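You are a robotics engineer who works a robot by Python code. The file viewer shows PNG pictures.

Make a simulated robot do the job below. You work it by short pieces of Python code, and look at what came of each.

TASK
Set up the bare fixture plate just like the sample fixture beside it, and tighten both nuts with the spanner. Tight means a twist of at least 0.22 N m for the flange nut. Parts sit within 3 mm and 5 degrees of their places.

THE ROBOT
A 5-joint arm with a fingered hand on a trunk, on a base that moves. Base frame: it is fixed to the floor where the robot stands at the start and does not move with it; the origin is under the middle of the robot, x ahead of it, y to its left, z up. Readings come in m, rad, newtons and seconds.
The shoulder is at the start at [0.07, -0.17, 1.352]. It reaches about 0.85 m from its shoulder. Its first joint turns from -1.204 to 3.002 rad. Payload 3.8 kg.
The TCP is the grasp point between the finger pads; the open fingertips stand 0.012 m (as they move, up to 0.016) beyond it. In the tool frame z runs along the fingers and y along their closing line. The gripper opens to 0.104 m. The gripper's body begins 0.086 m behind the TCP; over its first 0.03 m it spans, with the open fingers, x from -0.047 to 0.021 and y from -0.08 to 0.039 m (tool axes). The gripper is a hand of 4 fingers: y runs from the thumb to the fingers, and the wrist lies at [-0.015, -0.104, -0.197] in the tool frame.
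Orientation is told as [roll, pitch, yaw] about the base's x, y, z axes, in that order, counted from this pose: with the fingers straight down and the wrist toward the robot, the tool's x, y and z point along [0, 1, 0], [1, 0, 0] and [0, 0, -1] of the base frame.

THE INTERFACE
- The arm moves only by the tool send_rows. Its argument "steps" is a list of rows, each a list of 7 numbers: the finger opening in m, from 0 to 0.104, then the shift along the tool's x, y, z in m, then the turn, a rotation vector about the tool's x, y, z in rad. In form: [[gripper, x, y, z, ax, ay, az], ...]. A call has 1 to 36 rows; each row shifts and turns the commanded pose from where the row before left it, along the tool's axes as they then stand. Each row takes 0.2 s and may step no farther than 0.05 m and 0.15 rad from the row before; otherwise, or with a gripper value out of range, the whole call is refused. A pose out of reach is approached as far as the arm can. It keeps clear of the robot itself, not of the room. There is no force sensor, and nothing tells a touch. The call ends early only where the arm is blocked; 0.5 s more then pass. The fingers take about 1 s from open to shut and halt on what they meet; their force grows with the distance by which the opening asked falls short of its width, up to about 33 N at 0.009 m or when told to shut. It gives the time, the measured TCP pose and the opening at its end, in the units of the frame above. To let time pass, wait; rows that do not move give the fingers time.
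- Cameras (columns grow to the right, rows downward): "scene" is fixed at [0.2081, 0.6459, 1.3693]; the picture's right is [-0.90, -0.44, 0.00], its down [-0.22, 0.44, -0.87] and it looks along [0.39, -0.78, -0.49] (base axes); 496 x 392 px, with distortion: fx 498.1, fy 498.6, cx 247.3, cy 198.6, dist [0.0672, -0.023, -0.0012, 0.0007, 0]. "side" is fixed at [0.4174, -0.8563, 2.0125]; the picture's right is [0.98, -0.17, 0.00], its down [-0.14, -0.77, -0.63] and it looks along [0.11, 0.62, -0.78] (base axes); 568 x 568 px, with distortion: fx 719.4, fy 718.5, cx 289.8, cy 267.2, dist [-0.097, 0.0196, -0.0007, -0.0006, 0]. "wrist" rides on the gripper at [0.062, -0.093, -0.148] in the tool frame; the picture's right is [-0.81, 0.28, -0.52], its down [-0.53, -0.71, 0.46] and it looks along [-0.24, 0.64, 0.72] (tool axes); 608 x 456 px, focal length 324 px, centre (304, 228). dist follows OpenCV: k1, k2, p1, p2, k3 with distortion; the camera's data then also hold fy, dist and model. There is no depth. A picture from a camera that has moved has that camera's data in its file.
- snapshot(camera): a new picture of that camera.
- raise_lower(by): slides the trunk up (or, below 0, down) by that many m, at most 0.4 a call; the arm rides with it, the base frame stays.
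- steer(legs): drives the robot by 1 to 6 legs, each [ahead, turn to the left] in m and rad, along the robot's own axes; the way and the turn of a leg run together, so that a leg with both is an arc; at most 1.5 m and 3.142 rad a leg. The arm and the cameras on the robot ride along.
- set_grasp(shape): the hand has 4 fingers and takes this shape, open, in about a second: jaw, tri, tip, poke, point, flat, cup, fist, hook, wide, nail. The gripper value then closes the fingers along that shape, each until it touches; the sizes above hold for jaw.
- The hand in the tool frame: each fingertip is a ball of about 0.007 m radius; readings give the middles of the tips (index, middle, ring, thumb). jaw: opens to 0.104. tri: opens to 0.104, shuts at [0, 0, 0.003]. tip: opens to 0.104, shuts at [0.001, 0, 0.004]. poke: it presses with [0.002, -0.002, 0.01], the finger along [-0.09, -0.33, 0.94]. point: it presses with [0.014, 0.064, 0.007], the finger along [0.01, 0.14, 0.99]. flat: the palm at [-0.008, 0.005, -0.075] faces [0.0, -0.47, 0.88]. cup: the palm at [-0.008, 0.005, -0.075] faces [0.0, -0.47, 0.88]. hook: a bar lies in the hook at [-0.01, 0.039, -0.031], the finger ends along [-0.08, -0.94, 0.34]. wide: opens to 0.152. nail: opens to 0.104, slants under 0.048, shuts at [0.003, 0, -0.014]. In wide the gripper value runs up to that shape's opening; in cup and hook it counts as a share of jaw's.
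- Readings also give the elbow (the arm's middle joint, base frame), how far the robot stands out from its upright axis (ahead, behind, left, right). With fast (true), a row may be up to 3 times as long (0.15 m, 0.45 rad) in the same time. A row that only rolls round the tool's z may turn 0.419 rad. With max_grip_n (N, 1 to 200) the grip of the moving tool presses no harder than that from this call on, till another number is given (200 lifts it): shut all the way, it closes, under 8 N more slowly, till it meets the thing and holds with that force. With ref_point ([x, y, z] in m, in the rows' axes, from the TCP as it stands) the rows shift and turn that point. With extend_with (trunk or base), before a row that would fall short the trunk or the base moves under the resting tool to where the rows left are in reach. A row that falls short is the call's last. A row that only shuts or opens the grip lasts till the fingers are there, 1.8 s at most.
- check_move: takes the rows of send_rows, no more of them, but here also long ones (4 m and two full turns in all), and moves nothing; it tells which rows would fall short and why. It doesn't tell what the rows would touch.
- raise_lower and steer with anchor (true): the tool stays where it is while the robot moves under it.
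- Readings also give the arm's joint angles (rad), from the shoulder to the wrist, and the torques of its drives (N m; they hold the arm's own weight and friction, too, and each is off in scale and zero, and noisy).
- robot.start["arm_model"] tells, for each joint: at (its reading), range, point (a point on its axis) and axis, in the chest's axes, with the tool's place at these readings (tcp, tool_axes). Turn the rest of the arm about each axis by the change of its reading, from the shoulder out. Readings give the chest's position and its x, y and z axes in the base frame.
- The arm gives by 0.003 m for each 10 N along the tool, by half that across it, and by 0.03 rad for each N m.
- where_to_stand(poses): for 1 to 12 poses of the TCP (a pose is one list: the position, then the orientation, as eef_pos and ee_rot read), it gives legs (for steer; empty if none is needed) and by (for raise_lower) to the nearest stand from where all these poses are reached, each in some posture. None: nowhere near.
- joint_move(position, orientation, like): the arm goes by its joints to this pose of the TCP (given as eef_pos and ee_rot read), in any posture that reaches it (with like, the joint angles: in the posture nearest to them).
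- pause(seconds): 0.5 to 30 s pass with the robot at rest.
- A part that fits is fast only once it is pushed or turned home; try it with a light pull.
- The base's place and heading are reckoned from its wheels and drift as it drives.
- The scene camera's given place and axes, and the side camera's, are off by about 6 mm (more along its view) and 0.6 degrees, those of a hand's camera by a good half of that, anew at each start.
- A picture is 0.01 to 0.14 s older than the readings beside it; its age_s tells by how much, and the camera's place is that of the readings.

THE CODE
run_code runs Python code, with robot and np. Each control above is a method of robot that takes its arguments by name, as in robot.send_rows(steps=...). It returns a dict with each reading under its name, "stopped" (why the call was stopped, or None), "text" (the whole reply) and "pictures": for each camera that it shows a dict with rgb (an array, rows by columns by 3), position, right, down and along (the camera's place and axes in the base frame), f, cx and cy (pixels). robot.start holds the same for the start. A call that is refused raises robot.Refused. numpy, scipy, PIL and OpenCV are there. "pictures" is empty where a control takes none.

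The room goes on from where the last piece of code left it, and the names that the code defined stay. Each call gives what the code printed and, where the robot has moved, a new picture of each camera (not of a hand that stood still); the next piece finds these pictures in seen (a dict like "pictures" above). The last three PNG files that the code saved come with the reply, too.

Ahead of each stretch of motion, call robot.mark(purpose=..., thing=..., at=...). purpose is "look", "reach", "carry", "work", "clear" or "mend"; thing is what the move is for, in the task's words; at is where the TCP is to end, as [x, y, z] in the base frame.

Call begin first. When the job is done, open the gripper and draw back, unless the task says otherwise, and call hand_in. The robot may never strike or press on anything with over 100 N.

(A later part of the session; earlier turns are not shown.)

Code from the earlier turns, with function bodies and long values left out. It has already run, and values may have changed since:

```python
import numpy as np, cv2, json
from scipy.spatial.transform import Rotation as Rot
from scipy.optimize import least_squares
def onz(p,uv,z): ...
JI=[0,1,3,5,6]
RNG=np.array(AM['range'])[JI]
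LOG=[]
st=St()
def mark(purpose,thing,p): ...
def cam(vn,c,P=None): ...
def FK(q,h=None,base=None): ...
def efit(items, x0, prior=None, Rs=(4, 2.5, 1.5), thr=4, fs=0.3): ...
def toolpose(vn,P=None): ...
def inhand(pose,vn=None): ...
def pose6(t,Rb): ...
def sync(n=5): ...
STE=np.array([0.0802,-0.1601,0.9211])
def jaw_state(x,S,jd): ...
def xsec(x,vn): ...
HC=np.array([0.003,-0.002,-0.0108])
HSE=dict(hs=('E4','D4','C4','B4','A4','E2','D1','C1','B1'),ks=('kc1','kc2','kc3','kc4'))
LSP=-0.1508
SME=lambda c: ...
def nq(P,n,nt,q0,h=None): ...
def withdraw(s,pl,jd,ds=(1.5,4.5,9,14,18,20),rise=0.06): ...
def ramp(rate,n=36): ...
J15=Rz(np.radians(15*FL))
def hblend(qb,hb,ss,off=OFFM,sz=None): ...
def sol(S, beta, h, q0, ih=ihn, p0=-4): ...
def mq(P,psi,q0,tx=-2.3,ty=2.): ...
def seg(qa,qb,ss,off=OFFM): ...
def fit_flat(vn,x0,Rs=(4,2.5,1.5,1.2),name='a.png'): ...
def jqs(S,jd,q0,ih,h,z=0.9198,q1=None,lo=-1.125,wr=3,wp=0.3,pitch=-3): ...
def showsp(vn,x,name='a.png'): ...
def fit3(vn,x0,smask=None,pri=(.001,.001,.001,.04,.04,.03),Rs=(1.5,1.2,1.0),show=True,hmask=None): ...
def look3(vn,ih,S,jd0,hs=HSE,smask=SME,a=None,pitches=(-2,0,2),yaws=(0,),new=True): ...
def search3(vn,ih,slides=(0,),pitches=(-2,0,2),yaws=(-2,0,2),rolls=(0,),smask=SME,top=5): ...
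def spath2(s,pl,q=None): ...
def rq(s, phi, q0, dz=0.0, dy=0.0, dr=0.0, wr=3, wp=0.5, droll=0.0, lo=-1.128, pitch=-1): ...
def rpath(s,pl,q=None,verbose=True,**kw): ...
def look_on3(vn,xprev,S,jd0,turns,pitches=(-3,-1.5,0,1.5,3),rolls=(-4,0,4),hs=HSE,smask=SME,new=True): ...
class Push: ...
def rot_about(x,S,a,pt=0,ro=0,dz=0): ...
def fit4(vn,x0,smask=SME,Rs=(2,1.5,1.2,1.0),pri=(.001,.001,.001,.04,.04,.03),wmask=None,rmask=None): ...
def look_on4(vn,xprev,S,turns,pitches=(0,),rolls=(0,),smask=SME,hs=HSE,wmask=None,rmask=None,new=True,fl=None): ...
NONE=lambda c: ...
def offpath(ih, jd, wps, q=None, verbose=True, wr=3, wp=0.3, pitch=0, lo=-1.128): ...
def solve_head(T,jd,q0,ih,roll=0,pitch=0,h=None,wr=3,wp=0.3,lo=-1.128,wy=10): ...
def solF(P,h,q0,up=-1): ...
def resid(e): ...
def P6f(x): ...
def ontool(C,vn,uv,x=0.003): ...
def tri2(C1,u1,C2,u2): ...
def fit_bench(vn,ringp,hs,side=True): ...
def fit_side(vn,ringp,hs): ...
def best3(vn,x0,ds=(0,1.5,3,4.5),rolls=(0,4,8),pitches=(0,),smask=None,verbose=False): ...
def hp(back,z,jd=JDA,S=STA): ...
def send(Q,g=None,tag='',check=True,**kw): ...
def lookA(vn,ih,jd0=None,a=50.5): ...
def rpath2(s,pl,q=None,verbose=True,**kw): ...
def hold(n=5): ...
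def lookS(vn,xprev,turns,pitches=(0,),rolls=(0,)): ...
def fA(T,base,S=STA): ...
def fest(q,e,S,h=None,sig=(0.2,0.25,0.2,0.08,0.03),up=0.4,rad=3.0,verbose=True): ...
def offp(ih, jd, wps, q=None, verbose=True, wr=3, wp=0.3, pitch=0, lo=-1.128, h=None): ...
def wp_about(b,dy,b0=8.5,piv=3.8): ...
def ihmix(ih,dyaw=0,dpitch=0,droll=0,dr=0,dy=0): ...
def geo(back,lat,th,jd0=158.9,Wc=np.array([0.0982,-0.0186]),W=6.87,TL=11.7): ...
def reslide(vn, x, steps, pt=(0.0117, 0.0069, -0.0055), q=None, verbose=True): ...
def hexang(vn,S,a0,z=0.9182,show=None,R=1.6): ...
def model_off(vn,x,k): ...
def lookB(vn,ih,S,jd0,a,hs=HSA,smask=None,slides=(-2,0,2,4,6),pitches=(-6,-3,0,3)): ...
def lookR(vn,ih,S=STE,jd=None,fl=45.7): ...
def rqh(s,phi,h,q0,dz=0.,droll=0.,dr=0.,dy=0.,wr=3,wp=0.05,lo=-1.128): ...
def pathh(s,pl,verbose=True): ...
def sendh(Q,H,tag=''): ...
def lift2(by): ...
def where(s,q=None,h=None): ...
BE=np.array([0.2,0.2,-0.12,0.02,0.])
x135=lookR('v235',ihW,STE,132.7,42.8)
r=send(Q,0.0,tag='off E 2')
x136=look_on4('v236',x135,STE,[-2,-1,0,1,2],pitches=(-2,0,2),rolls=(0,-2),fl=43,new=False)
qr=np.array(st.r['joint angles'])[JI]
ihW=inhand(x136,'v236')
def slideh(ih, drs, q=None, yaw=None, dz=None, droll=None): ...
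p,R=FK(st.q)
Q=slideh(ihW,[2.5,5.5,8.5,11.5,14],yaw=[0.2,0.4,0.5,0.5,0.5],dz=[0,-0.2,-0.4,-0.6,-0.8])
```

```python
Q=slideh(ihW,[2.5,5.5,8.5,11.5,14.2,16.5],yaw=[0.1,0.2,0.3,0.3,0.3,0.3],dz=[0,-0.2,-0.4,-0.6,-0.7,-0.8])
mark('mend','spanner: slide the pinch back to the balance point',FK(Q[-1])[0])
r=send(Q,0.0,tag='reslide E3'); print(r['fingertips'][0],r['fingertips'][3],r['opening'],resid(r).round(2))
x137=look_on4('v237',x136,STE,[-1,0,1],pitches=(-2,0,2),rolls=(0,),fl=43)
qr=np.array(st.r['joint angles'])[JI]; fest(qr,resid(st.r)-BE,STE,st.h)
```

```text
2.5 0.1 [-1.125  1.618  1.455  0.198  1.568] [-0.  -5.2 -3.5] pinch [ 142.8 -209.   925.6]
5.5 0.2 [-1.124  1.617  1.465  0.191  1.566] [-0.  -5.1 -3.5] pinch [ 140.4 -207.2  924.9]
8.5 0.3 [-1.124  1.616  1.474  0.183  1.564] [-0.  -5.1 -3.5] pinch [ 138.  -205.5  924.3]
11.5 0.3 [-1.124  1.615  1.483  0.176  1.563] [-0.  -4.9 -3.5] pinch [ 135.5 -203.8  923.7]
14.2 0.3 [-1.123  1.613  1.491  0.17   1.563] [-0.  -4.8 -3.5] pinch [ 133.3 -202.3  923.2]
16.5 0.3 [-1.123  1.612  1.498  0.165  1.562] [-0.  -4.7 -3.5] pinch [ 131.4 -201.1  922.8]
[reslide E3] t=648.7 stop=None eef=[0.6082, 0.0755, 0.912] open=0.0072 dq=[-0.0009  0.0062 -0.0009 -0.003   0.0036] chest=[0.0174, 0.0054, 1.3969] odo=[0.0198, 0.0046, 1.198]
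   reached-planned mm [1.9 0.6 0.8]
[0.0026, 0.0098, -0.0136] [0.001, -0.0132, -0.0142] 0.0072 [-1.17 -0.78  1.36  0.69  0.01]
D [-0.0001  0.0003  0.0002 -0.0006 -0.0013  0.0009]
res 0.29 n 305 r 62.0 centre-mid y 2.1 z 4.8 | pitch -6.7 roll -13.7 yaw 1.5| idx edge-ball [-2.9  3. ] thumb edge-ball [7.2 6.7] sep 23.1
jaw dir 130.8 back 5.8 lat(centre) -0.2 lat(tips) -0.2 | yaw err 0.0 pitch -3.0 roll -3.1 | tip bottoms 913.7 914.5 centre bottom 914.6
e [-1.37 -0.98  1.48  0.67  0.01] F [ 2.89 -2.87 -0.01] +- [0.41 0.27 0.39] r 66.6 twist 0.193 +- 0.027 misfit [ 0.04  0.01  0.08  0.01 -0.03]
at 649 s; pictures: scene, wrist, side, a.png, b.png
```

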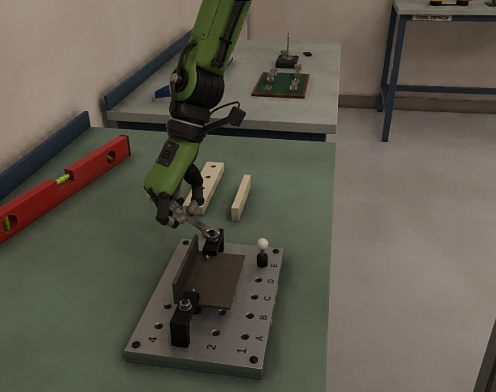

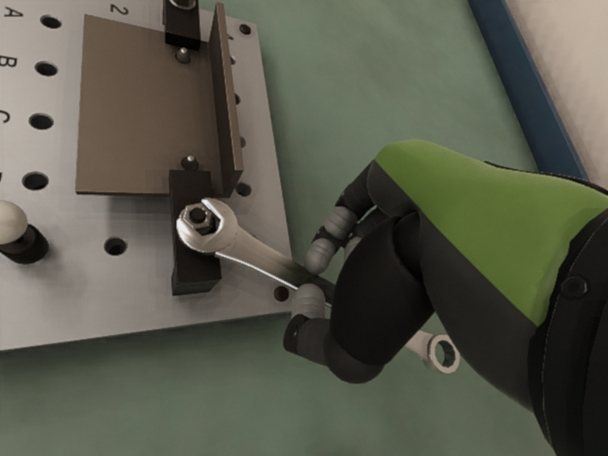

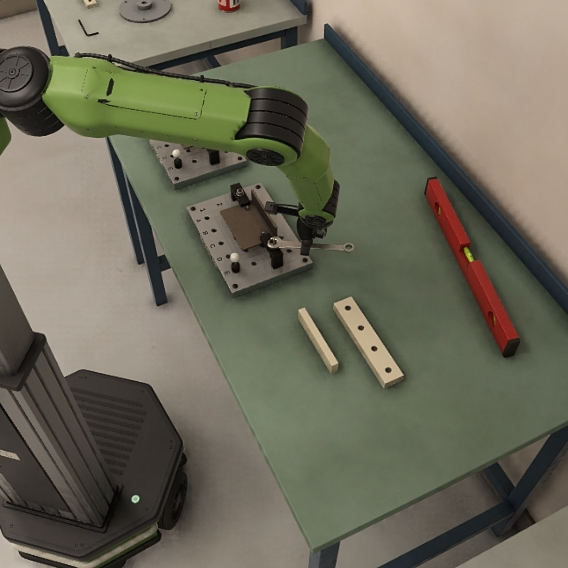

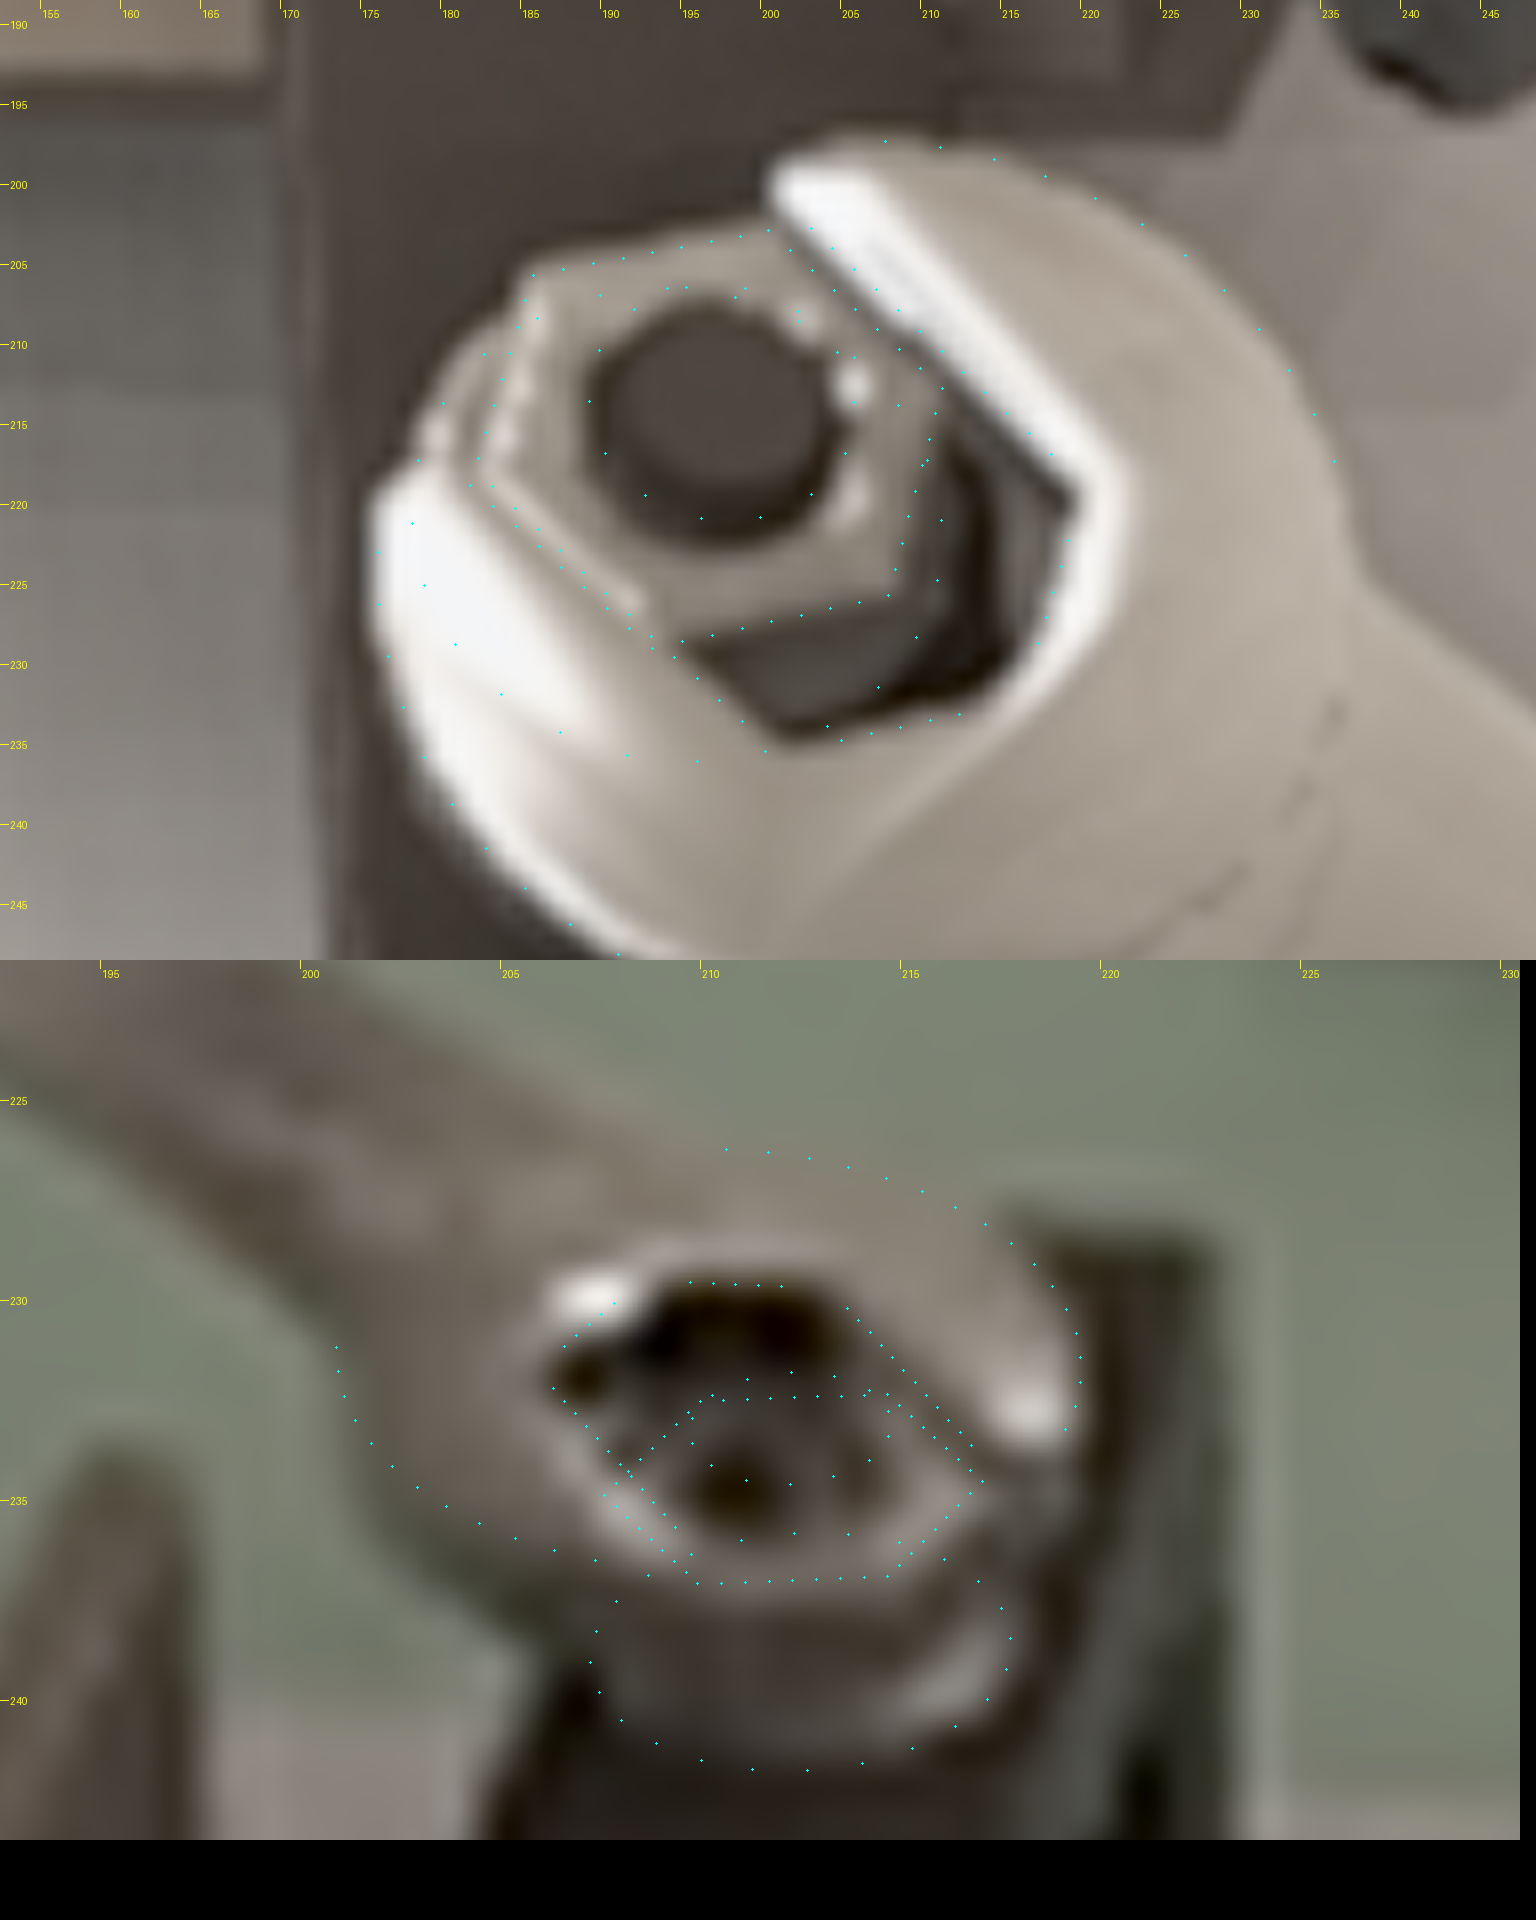

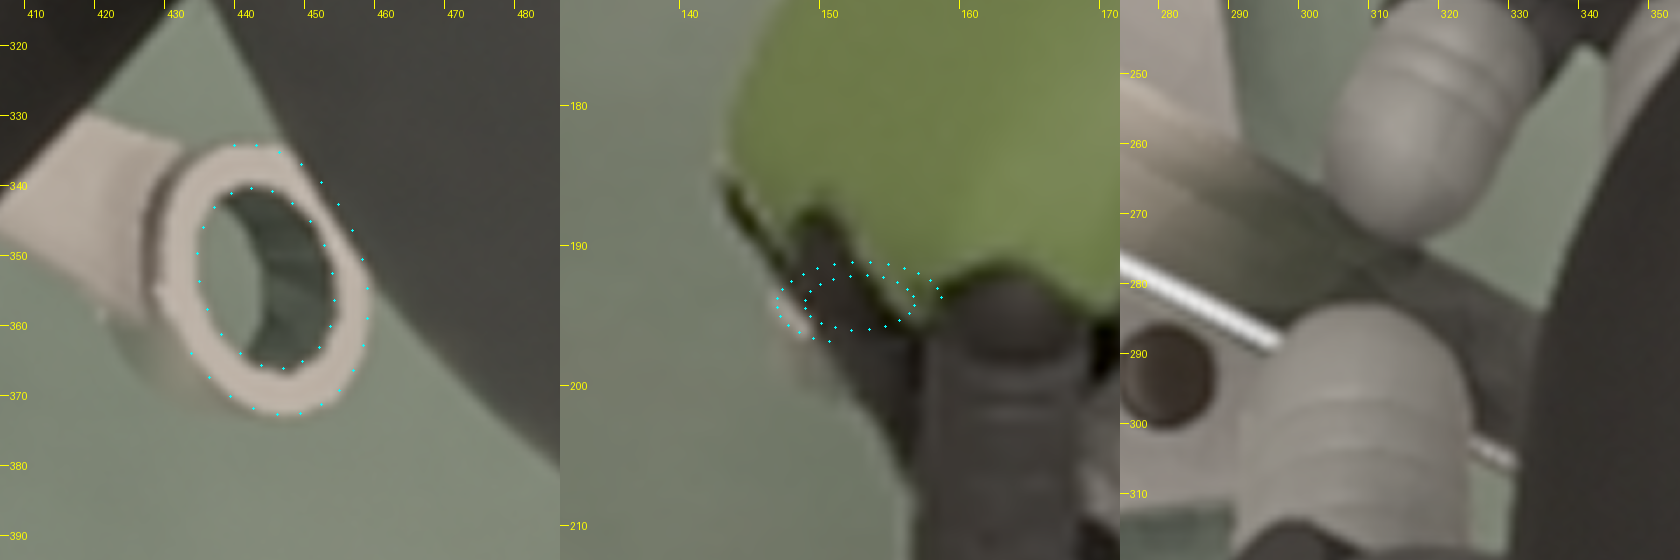

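```python
sync(9); ihW=inhand(x137,'v237')
Q=offp(ihW,132.7,[(2.7,-0.6,0,0,0),(5.2,-1.2,0.2,0.8,0),(6,-1.3,0.3,2.2,0),(7,-1.3,0.4,3.2,0),(9,-1.3,0.6,3.6,0)])
mark('clear','spanner off the flange nut at E3',FK(Q[-1])[0]+[0.007,-0.008,0.0])
r=send(Q,0.0,tag='off E 3'); print(r['fingertips'][0],r['fingertips'][3],r['opening'],resid(r).round(2))
x138=lookB('v238',ihW,STE,133,43,hs=HSE,smask=SME,slides=(-2,6),pitches=(-3,3))
qr=np.array(st.r['joint angles'])[JI]; fest(qr,resid(st.r)-BE,STE,st.h)
```

```text
sync: reported-projected [-0.3  0.1  0.7 -0.2 -0.1 -0.1] projected-read [-1.1  3.1 -0.9  3.6 -1.1 -0.2]
(2.7, -0.6, 0, 0, 0) [-1.124  1.615  1.499  0.158  1.563] [-0.  -2.9 -3.1]
(5.2, -1.2, 0.2, 0.8, 0) [-1.126  1.622  1.494  0.162  1.553] [-0.  -3.5 -3.1]
(6, -1.3, 0.3, 2.2, 0) [-1.128  1.63   1.493  0.163  1.535] [-0.  -4.1 -3.2]
(7, -1.3, 0.4, 3.2, 0) [-1.128  1.634  1.491  0.166  1.519] [-0.  -4.5 -3.4]
(9, -1.3, 0.6, 3.6, 0) [-1.128  1.635  1.485  0.173  1.512] [-0.  -4.6 -3.4]
[off E 3] t=650.0 stop=None eef=[0.6175, 0.077, 0.9159] open=0.0066 dq=[ 0.001   0.0004 -0.001   0.0035  0.0009] chest=[0.0162, 0.0052, 1.3978] odo=[0.0198, 0.0046, 1.198]
   reached-planned mm [0.1 0.6 1.3]
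[0.0029, 0.011, -0.0137] [0.0024, -0.0123, -0.015] 0.0066 [-0.76  0.61 -0.34  0.08 -0.06]
D [ 0.0005 -0.0001 -0.0002 -0.001  -0.0027  0.0003]
rigid : back 12.3 lat(centre) -0.4 lat(tips) -0.1 | yaw err 1.4 pitch -4.6 roll -3.5 | tip bottoms 914.3 915.1 centre bottom 915.5
res 0.31 n 311 r 61.9 centre-mid y 2.1 z 7.5 | pitch -8.7 roll -14.3 yaw 2.7| idx edge-ball [-3.1  5.2] thumb edge-ball [7.4 9.8] sep 23.3
fitted: back 11.4 lat(centre) -1.6 lat(tips) -1.5 | yaw err 0.6 pitch -6.6 roll -4.7 | tip bottoms 909.2 910.2 centre bottom 910.9
e [-0.96  0.41 -0.22  0.06 -0.06] F [1.41 0.18 0.08] +- [0.41 0.27 0.39] r 72.1 twist 0.102 +- 0.029 misfit [-0.32  0.85 -0.11  0.08 -0.03]
at 650 s; pictures: scene, wrist, side, a.png
```

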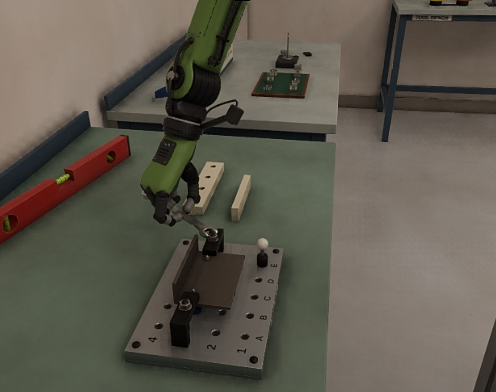

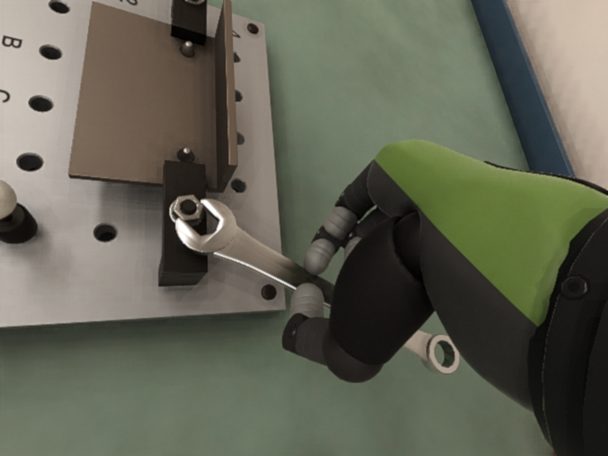

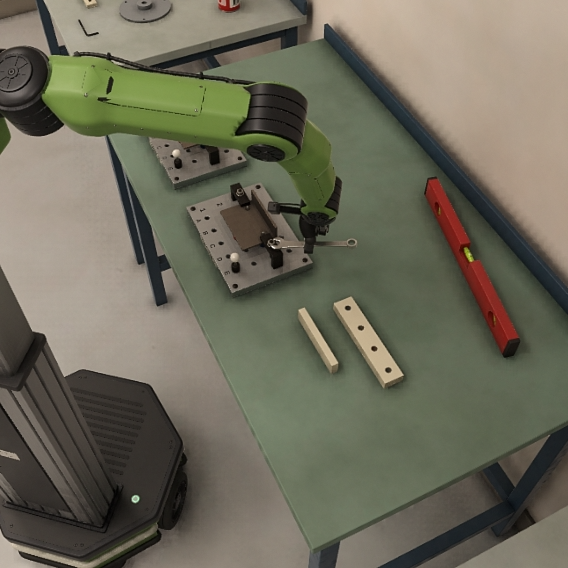

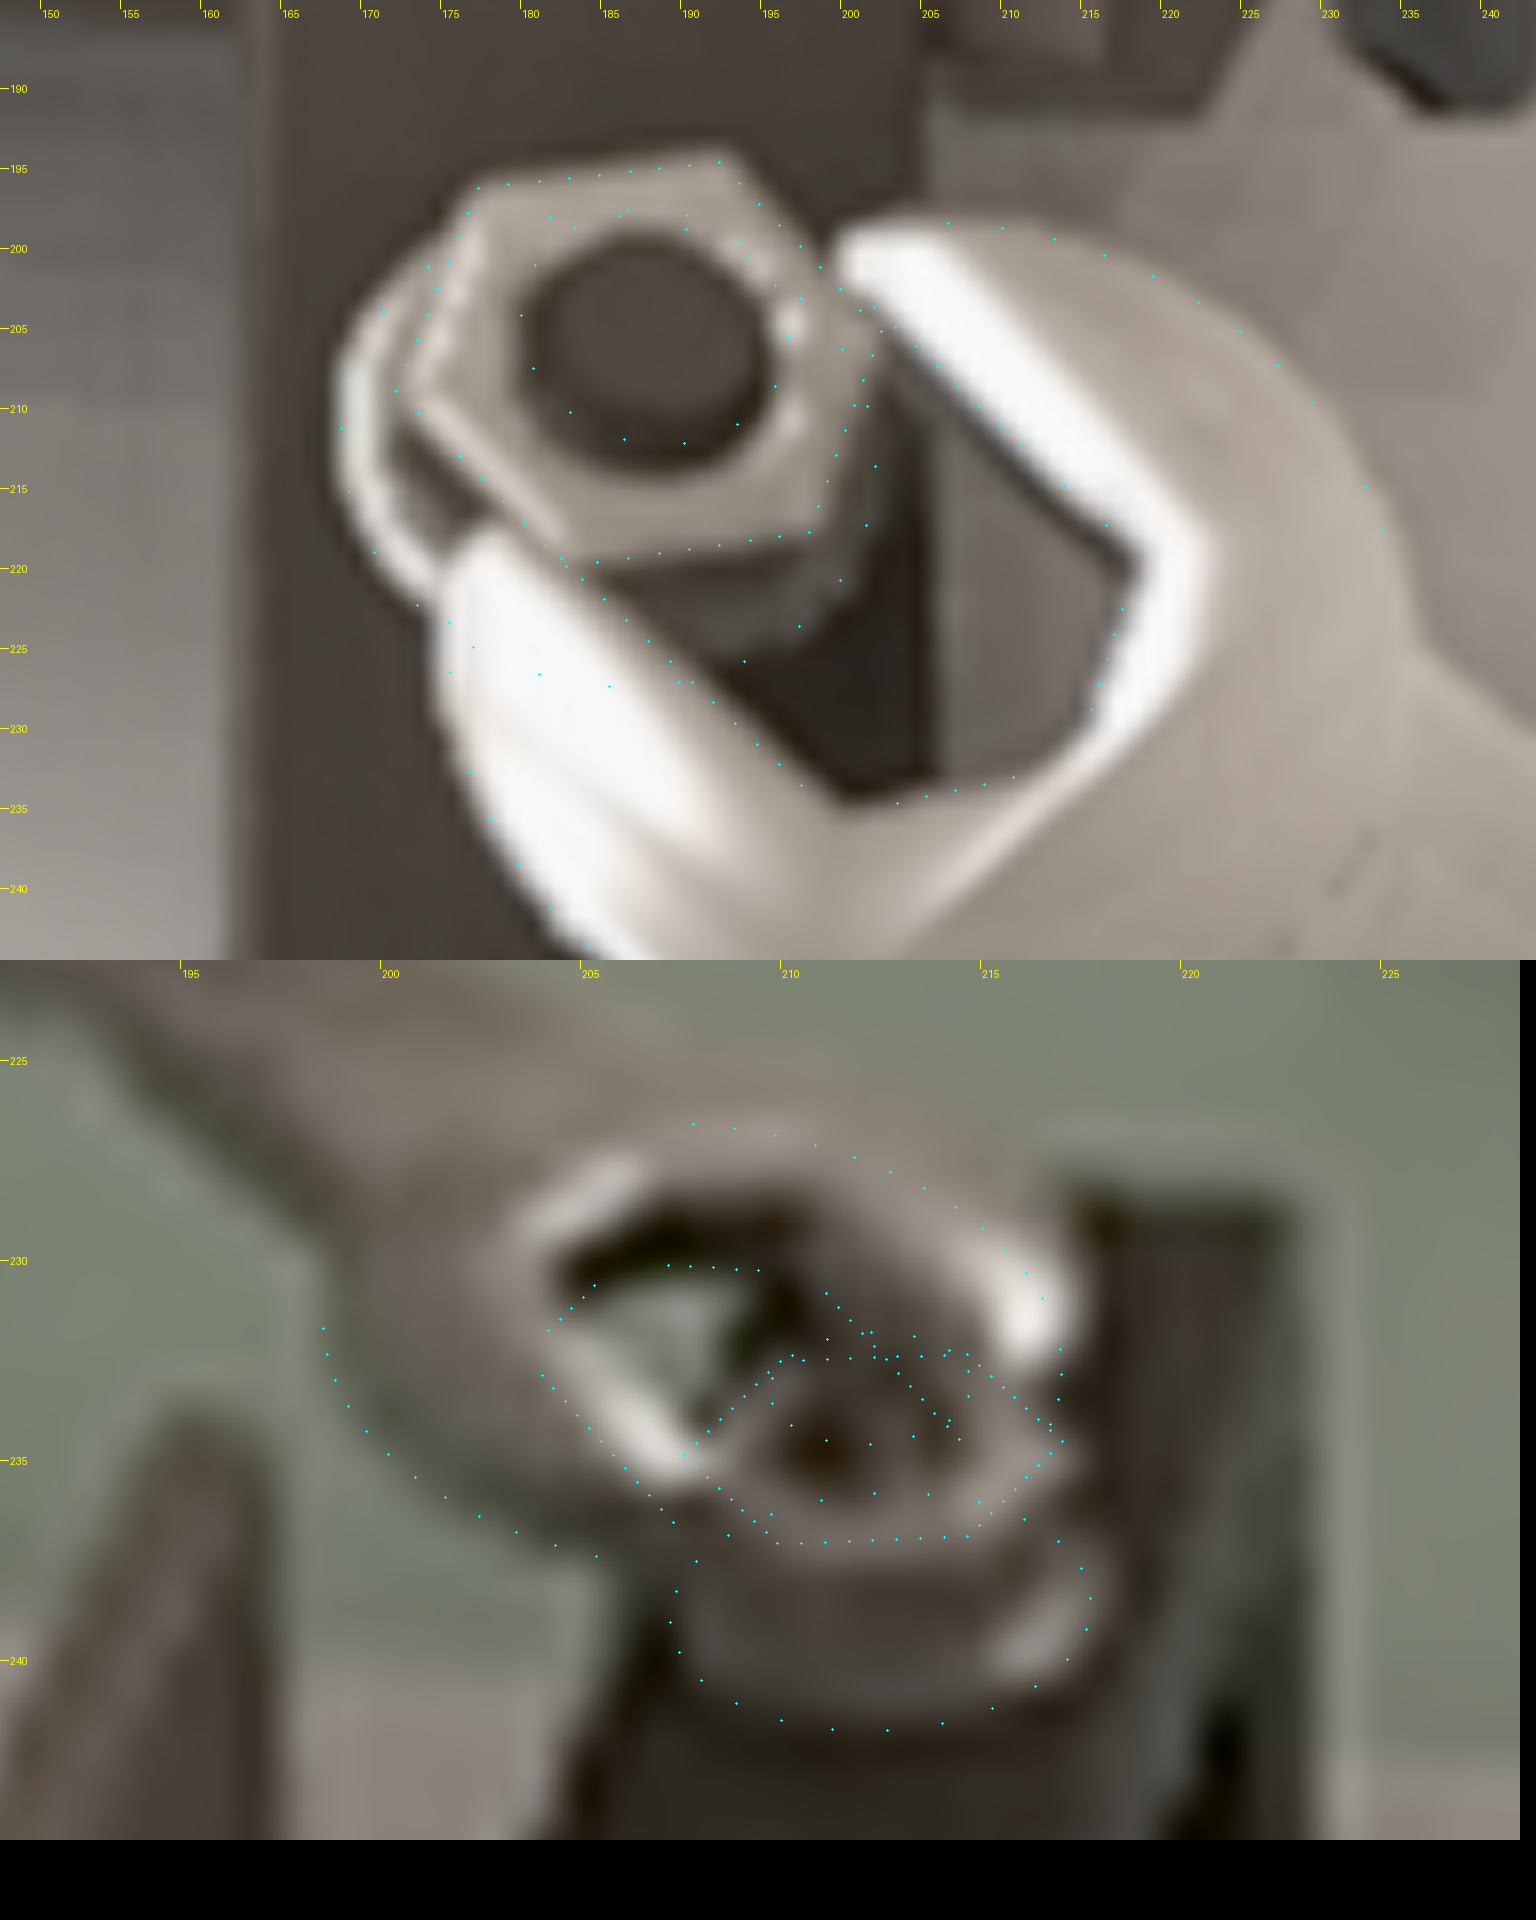

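```python
p,R=toolpose('v238'); x138=fit4('v238',pose6(p+R@ihW[0],R@ihW[1]),smask=SME,Rs=(1.0,0.8)); print('res %.2f'%efit.res,xsec(x138,'v238')); print(jaw_state(x138,STE,133))
ihW=inhand(x138,'v238')
HOME=np.array([0.3695,0.1674])
def solve_lay(T,hd,q0,h0,ih,roll=0,pitch=0):
    def ang(x):
        p,R=FK(x[:5],x[5]); M=R@ih[1]; return p+R@ih[0],np.degrees([(np.arctan2(M[1,0],M[0,0])-np.radians(hd)+np.pi)%(2*np.pi)-np.pi,np.arcsin(M[2,0]),np.arcsin(M[2,1])]),M[2,2]
    def f(x): t,a,up=ang(x); return np.r_[(t-T)*3000,a[0]*3,a[1]-pitch,a[2]-roll,10*(up-1)]
    L=np.r_[RNG[:,0]+.03,0.9]; U=np.r_[RNG[:,1]-.03,1.485]; r=least_squares(f,np.clip(np.r_[q0,h0],L+1e-4,U-1e-4),bounds=(L,U),x_scale=[1,1,1,1,1,.3]); return r.x,np.abs(r.fun).max()
rng=np.random.default_rng(0)
for hd in (80,90.5,100,110):
    sols=[]
    for k in range(40):
        x,e=solve_lay(np.r_[HOME,0.8575],hd,rng.uniform(RNG[:,0],RNG[:,1]),rng.uniform(1.1,1.48),ihW,roll=-8)
        if e<0.3 and not any(np.abs(x-y).max()<0.02 for y in sols): sols.append(x)
    for x in sols: print(hd,x.round(3))
print(RNG.round(2))
for i,l in enumerate(LOG[140:186]): print(140+i,l['tag'],l['time'],np.round(l['q'],2),l['chest position'][2],l['eef_pos'])
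```

```text
res 0.25 r 61.6 centre-mid y 1.0 z 5.9 | pitch -7.3 roll -13.3 yaw 1.8| idx edge-ball [-4.2  3.7] thumb edge-ball [6.2 8. ] sep 23.3
back 11.8 lat(centre) -0.3 lat(tips) -0.1 | yaw err 1.2 pitch -5.4 roll -3.3 | tip bottoms 913.0 913.7 centre bottom 914.3
80 [ 0.977  0.479  0.375 -0.895  0.745  1.265]
80 [ 1.195  0.555  0.908 -1.618  0.614  0.997]
90.5 [ 1.455  0.561  0.673 -1.58   0.36   0.923]
100 [ 1.661  0.566  0.328 -1.408  0.156  0.909]
[[-1.15  2.97]
 [-0.4   2.57]
 [ 0.03  2.51]
 [-2.01  2.01]
 [-3.    3.  ]]
140 nut2 twist 398.4 [-0.09  0.51  1.47 -1.88  2.32] 1.4674 [0.5425, 0.0976, 0.9066]
141 to the spanner 402.3 [ 0.88  0.54  0.78 -1.17  0.54] 1.4674 [0.7503, 0.4184, 1.1292]
142 trunk 405.9 [ 0.88  0.54  0.78 -1.17  0.54] 1.2175 [0.75, 0.4176, 0.8764]
143 down to the spanner 407.4 [ 0.87  0.53  0.68 -1.06  0.56] 1.2174 [0.7509, 0.4139, 0.8447]
144 nails on the bench 407.8 [ 0.86  0.53  0.69 -1.06  0.56] 1.2175 [0.75, 0.415, 0.8429]
145 pinch the spanner 408.5 [ 0.86  0.53  0.69 -1.06  0.56] 1.2175 [0.7498, 0.4151, 0.8428]
146 close on the handle 409.5 [ 0.86  0.53  0.7  -1.07  0.56] 1.2175 [0.7497, 0.4142, 0.8423]
147 lift the spanner 410.9 [ 0.87  0.54  0.74 -1.12  0.55] 1.2174 [0.7492, 0.4153, 0.8571]
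148 set the spanner flat 412.4 [ 0.8   0.54  0.81 -1.06  0.59] 1.2174 [0.7495, 0.4145, 0.8471]
149 nails on the bench 413.1 [ 0.79  0.53  0.8  -1.04  0.56] 1.2175 [0.7476, 0.4154, 0.8441]
150 pinch the spanner 414.8 [ 0.79  0.53  0.8  -1.04  0.56] 1.2175 [0.7484, 0.4149, 0.8426]
151 lift the spanner 416.1 [ 0.8   0.54  0.83 -1.08  0.56] 1.2174 [0.7481, 0.4156, 0.8516]
152 seat the handle 417.2 [ 0.77  0.54  0.84 -1.04  0.58] 1.2175 [0.747, 0.4154, 0.8462]
153 lift the spanner 418.9 [ 0.87  0.53  0.75 -1.13  0.51] 1.2174 [0.7473, 0.4133, 0.8603]
154 lay it flat 421.8 [ 0.85  0.54  0.85 -1.17  0.51] 1.2174 [0.7453, 0.4224, 0.8814]
155 tri 422.7 [ 0.85  0.54  0.85 -1.17  0.51] 1.2175 [0.7453, 0.4225, 0.8813]
156 tips on the bench 425.0 [ 0.83  0.52  0.81 -1.11  0.52] 1.2175 [0.7409, 0.4253, 0.8637]
157 grip the spanner 427.0 [ 0.83  0.52  0.81 -1.11  0.52] 1.2161 [0.7401, 0.4246, 0.8639]
158 let go 428.4 [ 0.85  0.53  0.87 -1.18  0.52] 1.2173 [0.7414, 0.4267, 0.8824]
159 nail 429.3 [ 0.85  0.53  0.87 -1.18  0.52] 1.2174 [0.7416, 0.4268, 0.8823]
160 nails on the bench 433.1 [ 0.82  0.52  0.77 -1.05  0.58] 1.2174 [0.7415, 0.4257, 0.8416]
161 pinch the spanner 434.4 [ 0.82  0.52  0.77 -1.05  0.58] 1.2174 [0.741, 0.4265, 0.8422]
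162 lift the spanner 436.0 [ 0.88  0.52  0.75 -1.12  0.54] 1.2173 [0.7408, 0.4254, 0.8605]
163 lift the spanner 437.9 [ 0.88  0.52  0.79 -1.17  0.53] 1.2173 [0.7403, 0.4263, 0.8735]
164 trunk 439.1 [ 0.88  0.52  0.79 -1.17  0.53] 1.271 [0.7406, 0.4267, 0.9299]
165 to the bridge 442.1 [ 0.21  0.43  1.92 -1.67  0.8 ] 1.271 [0.5162, 0.353, 0.8956]
166 lay it on the bridge 443.8 [ 0.17  0.41  1.86 -1.58  0.83] 1.2715 [0.5142, 0.3517, 0.8662]
167 let go 446.0 [ 0.2   0.43  1.94 -1.67  0.78] 1.2715 [0.5157, 0.3501, 0.8987]
168 tri 446.9 [ 0.2   0.43  1.94 -1.67  0.78] 1.2715 [0.5156, 0.3503, 0.8983]
169 down beside the handle 452.5 [ 0.13  0.44  1.93 -1.53  0.82] 1.2715 [0.5123, 0.3505, 0.8766]
170 grip the spanner 454.2 [ 0.13  0.44  1.93 -1.53  0.82] 1.2715 [0.5127, 0.3504, 0.8763]
171 turn it back 455.9 [ 0.23  0.42  1.84 -1.7   0.97] 1.2715 [0.5205, 0.3513, 0.8765]
172 lay it flat 458.3 [ 0.22  0.41  1.84 -1.69  0.94] 1.2715 [0.5134, 0.349, 0.8714]
173 rise 459.6 [ 0.22  0.41  1.93 -1.69  0.8 ] 1.2715 [0.5108, 0.3561, 0.899]
174 nail 460.5 [ 0.22  0.41  1.93 -1.69  0.8 ] 1.2715 [0.5107, 0.3552, 0.8987]
175 down beside the handle 462.6 [ 0.09  0.43  1.92 -1.43  0.91] 1.2715 [0.5109, 0.3556, 0.8662]
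176 pinch the spanner 463.9 [ 0.09  0.43  1.92 -1.43  0.91] 1.2715 [0.5104, 0.3556, 0.8653]
177 lift the spanner 465.1 [ 0.1   0.44  1.93 -1.46  0.9 ] 1.2715 [0.5119, 0.3547, 0.8731]
178 lift the spanner 466.3 [ 0.14  0.45  1.96 -1.53  0.88] 1.2715 [0.5194, 0.3595, 0.8955]
179 trunk 468.8 [ 0.14  0.45  1.96 -1.53  0.88] 1.4357 [0.5195, 0.3614, 1.06]
180 to the E3 nut 472.4 [-0.92  1.25  1.39  0.14  1.71] 1.4373 [0.6194, 0.0823, 0.9575]
181 hover at the E3 nut 474.7 [-0.83  1.16  1.22  0.46  1.63] 1.4373 [0.6192, 0.0495, 0.9318]
182 up to the nut 476.1 [-0.83  1.14  1.25  0.43  1.63] 1.4377 [0.6121, 0.0537, 0.9273]
183 jaw onto the nut 478.2 [-0.83  1.13  1.29  0.41  1.63] 1.4391 [0.5968, 0.061, 0.9252]
184 level the spanner 480.1 [-0.87  1.16  1.43  0.11  1.57] 1.4387 [0.5971, 0.0614, 0.9131]
185 tilt to the spanner 482.3 [-1.09  1.62  1.1   0.94  2.26] 1.4364 [0.619, 0.0642, 1.0495]
at 650 s; pictures: none, as the robot has not moved
```

```python
def lay(T,hd,q0,h,ih,roll=0):
    def ang(q):
        p,R=FK(q,h); M=R@ih[1]; return p+R@ih[0],np.degrees([(np.arctan2(M[1,0],M[0,0])-np.radians(hd)+np.pi)%(2*np.pi)-np.pi,np.arcsin(M[2,0]),np.arcsin(M[2,1])])
    def f(q): t,a=ang(q); return np.r_[(t-T)*3000,a[0]*3,a[2]-roll]
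    r=least_squares(f,np.clip(q0,RNG[:,0]+.031,RNG[:,1]-.031),bounds=(RNG[:,0]+.03,RNG[:,1]-.03)); return r.x,ang(r.x)[1],np.abs(r.fun).max()
print('old pick-up:'); p,R=FK(np.array([0.8,0.53,0.8,-1.04,0.56]),1.2175); print((p*1000).round(0),R.round(2))
for du,dv,hd in ((0,0,90.5),(-0.01,-0.005,90.5),(-0.015,-0.01,86)):
  for ro in (-2,-8):
    print('shift',du,dv,hd,'roll',ro); q=np.array([0.85,0.53,0.75,-1.1,0.55])
    for h in (1.16,1.19,1.22,1.25,1.28,1.31):
        q,a,e=lay(np.r_[HOME+[du,dv],0.8575],hd,q,h,ihW,ro); print('   ',h,q.round(2),a.round(1),round(e,1))
Cs=cam('v238','side')
for px in ((432,182),(510,352),(425,186),(440,180)): print(px,onz(Cs,np.array([px],float),0.87).round(3))
```

```text
old pick-up:
[372.  85. 845.] [[-0.05  1.    0.07]
 [ 1.    0.05 -0.  ]
 [-0.    0.07 -1.  ]]
shift 0 0 90.5 roll -2
    1.16 [ 1.33  0.53  0.12 -1.04  0.4 ] [-0.  -4.3 -2.4] 0.4
    1.19 [ 1.26  0.51  0.13 -0.96  0.43] [-0.1 -4.7 -4.2] 2.2
    1.22 [ 1.2   0.5   0.14 -0.88  0.46] [-0.2 -4.6 -6.6] 4.6
    1.25 [ 1.12  0.49  0.15 -0.78  0.49] [-0.4 -3.9 -9.5] 7.5
    1.28 [ 1.04  0.48  0.17 -0.64  0.55] [ -0.7  -2.  -13.5] 11.5
    1.31 [ 0.93  0.47  0.19 -0.45  0.65] [ -1.3   2.8 -19.2] 17.2
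shift 0 0 90.5 roll -8
    1.16 [ 1.07  0.52  0.61 -1.23  0.46] [ 0.  -7.8 -8. ] 0.0
    1.19 [ 1.06  0.51  0.52 -1.13  0.47] [ 0.  -7.4 -8. ] 0.0
    1.22 [ 1.08  0.5   0.36 -0.99  0.48] [ 0.  -6.3 -8. ] 0.0
    1.25 [ 1.12  0.49  0.16 -0.77  0.49] [-0.1 -4.  -9.8] 1.8
    1.28 [ 1.04  0.48  0.17 -0.64  0.54] [ -0.3  -2.1 -13.8] 5.8
    1.31 [ 0.93  0.47  0.19 -0.44  0.64] [ -0.9   2.8 -19.7] 11.7
shift -0.01 -0.005 90.5 roll -2
    1.16 [ 1.16  0.52  0.46 -1.27  0.43] [ 0.  -8.5 -2. ] 0.0
    1.19 [ 1.18  0.51  0.33 -1.14  0.44] [ 0.  -7.8 -2. ] 0.0
    1.22 [ 1.21  0.51  0.13 -0.95  0.44] [-0.1 -6.  -3.2] 1.2
    1.25 [ 1.14  0.49  0.15 -0.85  0.47] [-0.2 -5.6 -6. ] 4.0
    1.28 [ 1.07  0.48  0.16 -0.74  0.52] [-0.4 -4.4 -9.5] 7.5
    1.31 [ 0.98  0.47  0.18 -0.58  0.58] [ -0.7  -1.6 -14.3] 12.3
shift -0.01 -0.005 90.5 roll -8
    1.16 [ 1.    0.52  0.74 -1.31  0.47] [-0.  -9.3 -8. ] 0.0
    1.19 [ 0.99  0.51  0.67 -1.23  0.49] [ 0.  -9.1 -8. ] 0.0
    1.22 [ 0.98  0.5   0.57 -1.12  0.5 ] [ 0.  -8.5 -8. ] 0.0
    1.25 [ 1.01  0.49  0.41 -0.98  0.51] [ 0.  -7.3 -8. ] 0.0
    1.28 [ 1.07  0.48  0.16 -0.73  0.51] [-0.1 -4.5 -9.8] 1.8
    1.31 [ 0.97  0.47  0.18 -0.57  0.58] [ -0.4  -1.7 -14.6] 6.6
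shift -0.015 -0.01 86 roll -2
    1.16 [ 1.07  0.52  0.63 -1.38  0.53] [ 0.  -8.8 -2. ] 0.0
    1.19 [ 1.06  0.51  0.56 -1.29  0.54] [ 0.  -8.6 -2. ] 0.0
    1.22 [ 1.07  0.5   0.43 -1.17  0.55] [ 0.  -7.9 -2. ] 0.0
    1.25 [ 1.16  0.5   0.12 -0.92  0.54] [-0.  -5.1 -2.3] 0.3
    1.28 [ 1.09  0.48  0.14 -0.81  0.58] [-0.2 -4.  -5.5] 3.5
    1.31 [ 1.    0.47  0.16 -0.67  0.64] [-0.4 -1.6 -9.7] 7.7
shift -0.015 -0.01 86 roll -8
    1.16 [ 0.94  0.53  0.85 -1.39  0.57] [ 0.  -8.3 -8. ] 0.0
    1.19 [ 0.92  0.52  0.79 -1.31  0.59] [ 0.  -8.1 -8. ] 0.0
    1.22 [ 0.9   0.5   0.72 -1.21  0.61] [ 0.  -7.6 -8. ] 0.0
    1.25 [ 0.9   0.49  0.61 -1.1   0.62] [-0.  -6.7 -8. ] 0.0
    1.28 [ 0.93  0.48  0.44 -0.94  0.63] [ 0.  -5.3 -8. ] 0.0
    1.31 [ 1.    0.47  0.16 -0.66  0.63] [-0.1 -1.6 -9.9] 1.9
(432, 182) [[ 0.503 -0.117  0.87 ]]
(510, 352) [[ 0.388 -0.566  0.87 ]]
(425, 186) [[ 0.481 -0.121  0.87 ]]
(440, 180) [[ 0.523 -0.119  0.87 ]]
at 650 s; pictures: none, as the robot has not moved
```

```python
HG=1.235; HD=87.; TG=HOME+[-0.013,-0.008]
qh,a,e=lay(np.r_[TG,0.880],HD,np.array([0.9,0.5,0.72,-1.21,0.61]),HG,ihW,-7); print('hover',qh.round(3),a.round(1),e)
qf,a,e=lay(np.r_[TG,0.8575],HD,qh,HG,ihW,-7); print('final',qf.round(3),a.round(1),e)
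sync(9)
Q0=offp(ihW,133,[(2.5,0,0.5,0,0),(5.5,0,1.5,0,-0.3),(9,0,5,0,-1),(12.5,0,12,0,-2),(16,0,23,0,-3.5),(19,0,37,0,-5.5)])
qa=Q0[-1]
def show(Q,h=None):
    pp=None
    for q in Q:
        p,R=FK(q,h); M=R@ihW[1]; t=p+R@ihW[0]; ring=t+M@[LSP,0,0]
        st_='' if pp is None else 'step %.0f mm %.1f deg'%(np.linalg.norm(p-pp[0])*1000,np.degrees(Rot.from_matrix(R@pp[1].T).magnitude())); pp=(p,R)
        print(q.round(2),'tcp',(p*1000).round(0),'head',(t*1000).round(0),'ring z %.0f'%(ring[2]*1000),'hd %.0f pitch %.0f roll %.0f'%(np.degrees(np.arctan2(M[1,0],M[0,0])),np.degrees(np.arcsin(M[2,0])),np.degrees(np.arcsin(M[2,1]))),st_)
show([qa+(qh-qa)*s_ for s_ in np.linspace(0,1,13)])
```

```text
hover [ 0.949  0.504  0.66  -1.21   0.569] [-0. -8. -7.] 1.3322676295501878e-12
final [ 0.95   0.496  0.579 -1.125  0.579] [-0.  -7.4 -7. ] 1.3322676295501878e-12
sync: reported-projected [ 0.2 -0.1 -0.5  0.2  0.   0.1] projected-read [-1.  -1.1 -0.5 -2.4  0.8 -1.1]
(2.5, 0, 0.5, 0, 0) [-1.128  1.632  1.473  0.185  1.51 ] [-0.  -5.4 -3.2]
(5.5, 0, 1.5, 0, -0.3) [-1.122  1.624  1.459  0.203  1.504] [-0.  -5.1 -3.5]
(9, 0, 5, 0, -1) [-1.108  1.605  1.432  0.251  1.494] [-0.  -3.7 -4.2]
(12.5, 0, 12, 0, -2) [-1.085  1.579  1.388  0.332  1.486] [-0.  -1.1 -5.2]
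(16, 0, 23, 0, -3.5) [-1.053  1.544  1.33   0.445  1.481] [ 0.   2.6 -6.7]
(19, 0, 37, 0, -5.5) [-1.012  1.502  1.265  0.571  1.48 ] [ 0.   7.1 -8.7]
[-1.01  1.5   1.27  0.57  1.48] tcp [ 154. -216.  940.] head [ 101. -184.  957.] ring z 945 hd 149 pitch 5 roll -10 
[-0.85  1.42  1.22  0.42  1.4 ] tcp [ 221. -214.  951.] head [ 170. -176.  957.] ring z 970 hd 142 pitch -5 roll -18 step 68 mm 14.4 deg
[-0.68  1.34  1.16  0.27  1.33] tcp [ 278. -219.  964.] head [ 233. -173.  962.] ring z 993 hd 132 pitch -12 roll -25 step 59 mm 13.2 deg
[-0.52  1.25  1.11  0.13  1.25] tcp [ 325. -226.  975.] head [ 288. -174.  968.] ring z 1010 hd 122 pitch -16 roll -31 step 48 mm 11.9 deg
[-0.36  1.17  1.06 -0.02  1.18] tcp [ 359. -233.  981.] head [ 332. -175.  972.] ring z 1018 hd 111 pitch -18 roll -36 step 36 mm 10.7 deg
[-0.19  1.09  1.01 -0.17  1.1 ] tcp [ 383. -233.  981.] head [ 366. -172.  972.] ring z 1017 hd 101 pitch -18 roll -38 step 24 mm 9.5 deg
[-0.03  1.    0.96 -0.32  1.02] tcp [ 398. -223.  975.] head [ 390. -160.  967.] ring z 1010 hd 92 pitch -16 roll -38 step 19 mm 8.5 deg
[ 0.13  0.92  0.91 -0.47  0.95] tcp [ 405. -199.  967.] head [ 405. -136.  961.] ring z 1000 hd 86 pitch -15 roll -36 step 26 mm 7.6 deg
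[ 0.3   0.84  0.86 -0.62  0.87] tcp [ 406. -161.  961.] head [411. -97. 957.] ring z 992 hd 82 pitch -13 roll -32 step 39 mm 7.0 deg
[ 0.46  0.75  0.81 -0.76  0.8 ] tcp [ 402. -109.  962.] head [410. -45. 960.] ring z 991 hd 80 pitch -12 roll -27 step 52 mm 6.8 deg
[ 0.62  0.67  0.76 -0.91  0.72] tcp [392. -46. 973.] head [401.  18. 973.] ring z 1001 hd 80 pitch -11 roll -20 step 65 mm 6.8 deg
[ 0.79  0.59  0.71 -1.06  0.65] tcp [375.  24. 999.] head [ 383.   88. 1000.] ring z 1025 hd 83 pitch -9 roll -13 step 76 mm 7.1 deg
[ 0.95  0.5   0.66 -1.21  0.57] tcp [ 352.   95. 1040.] head [ 356.  159. 1043.] ring z 1064 hd 87 pitch -8 roll -7 step 85 mm 7.5 deg
at 650 s; pictures: scene, wrist, side
```

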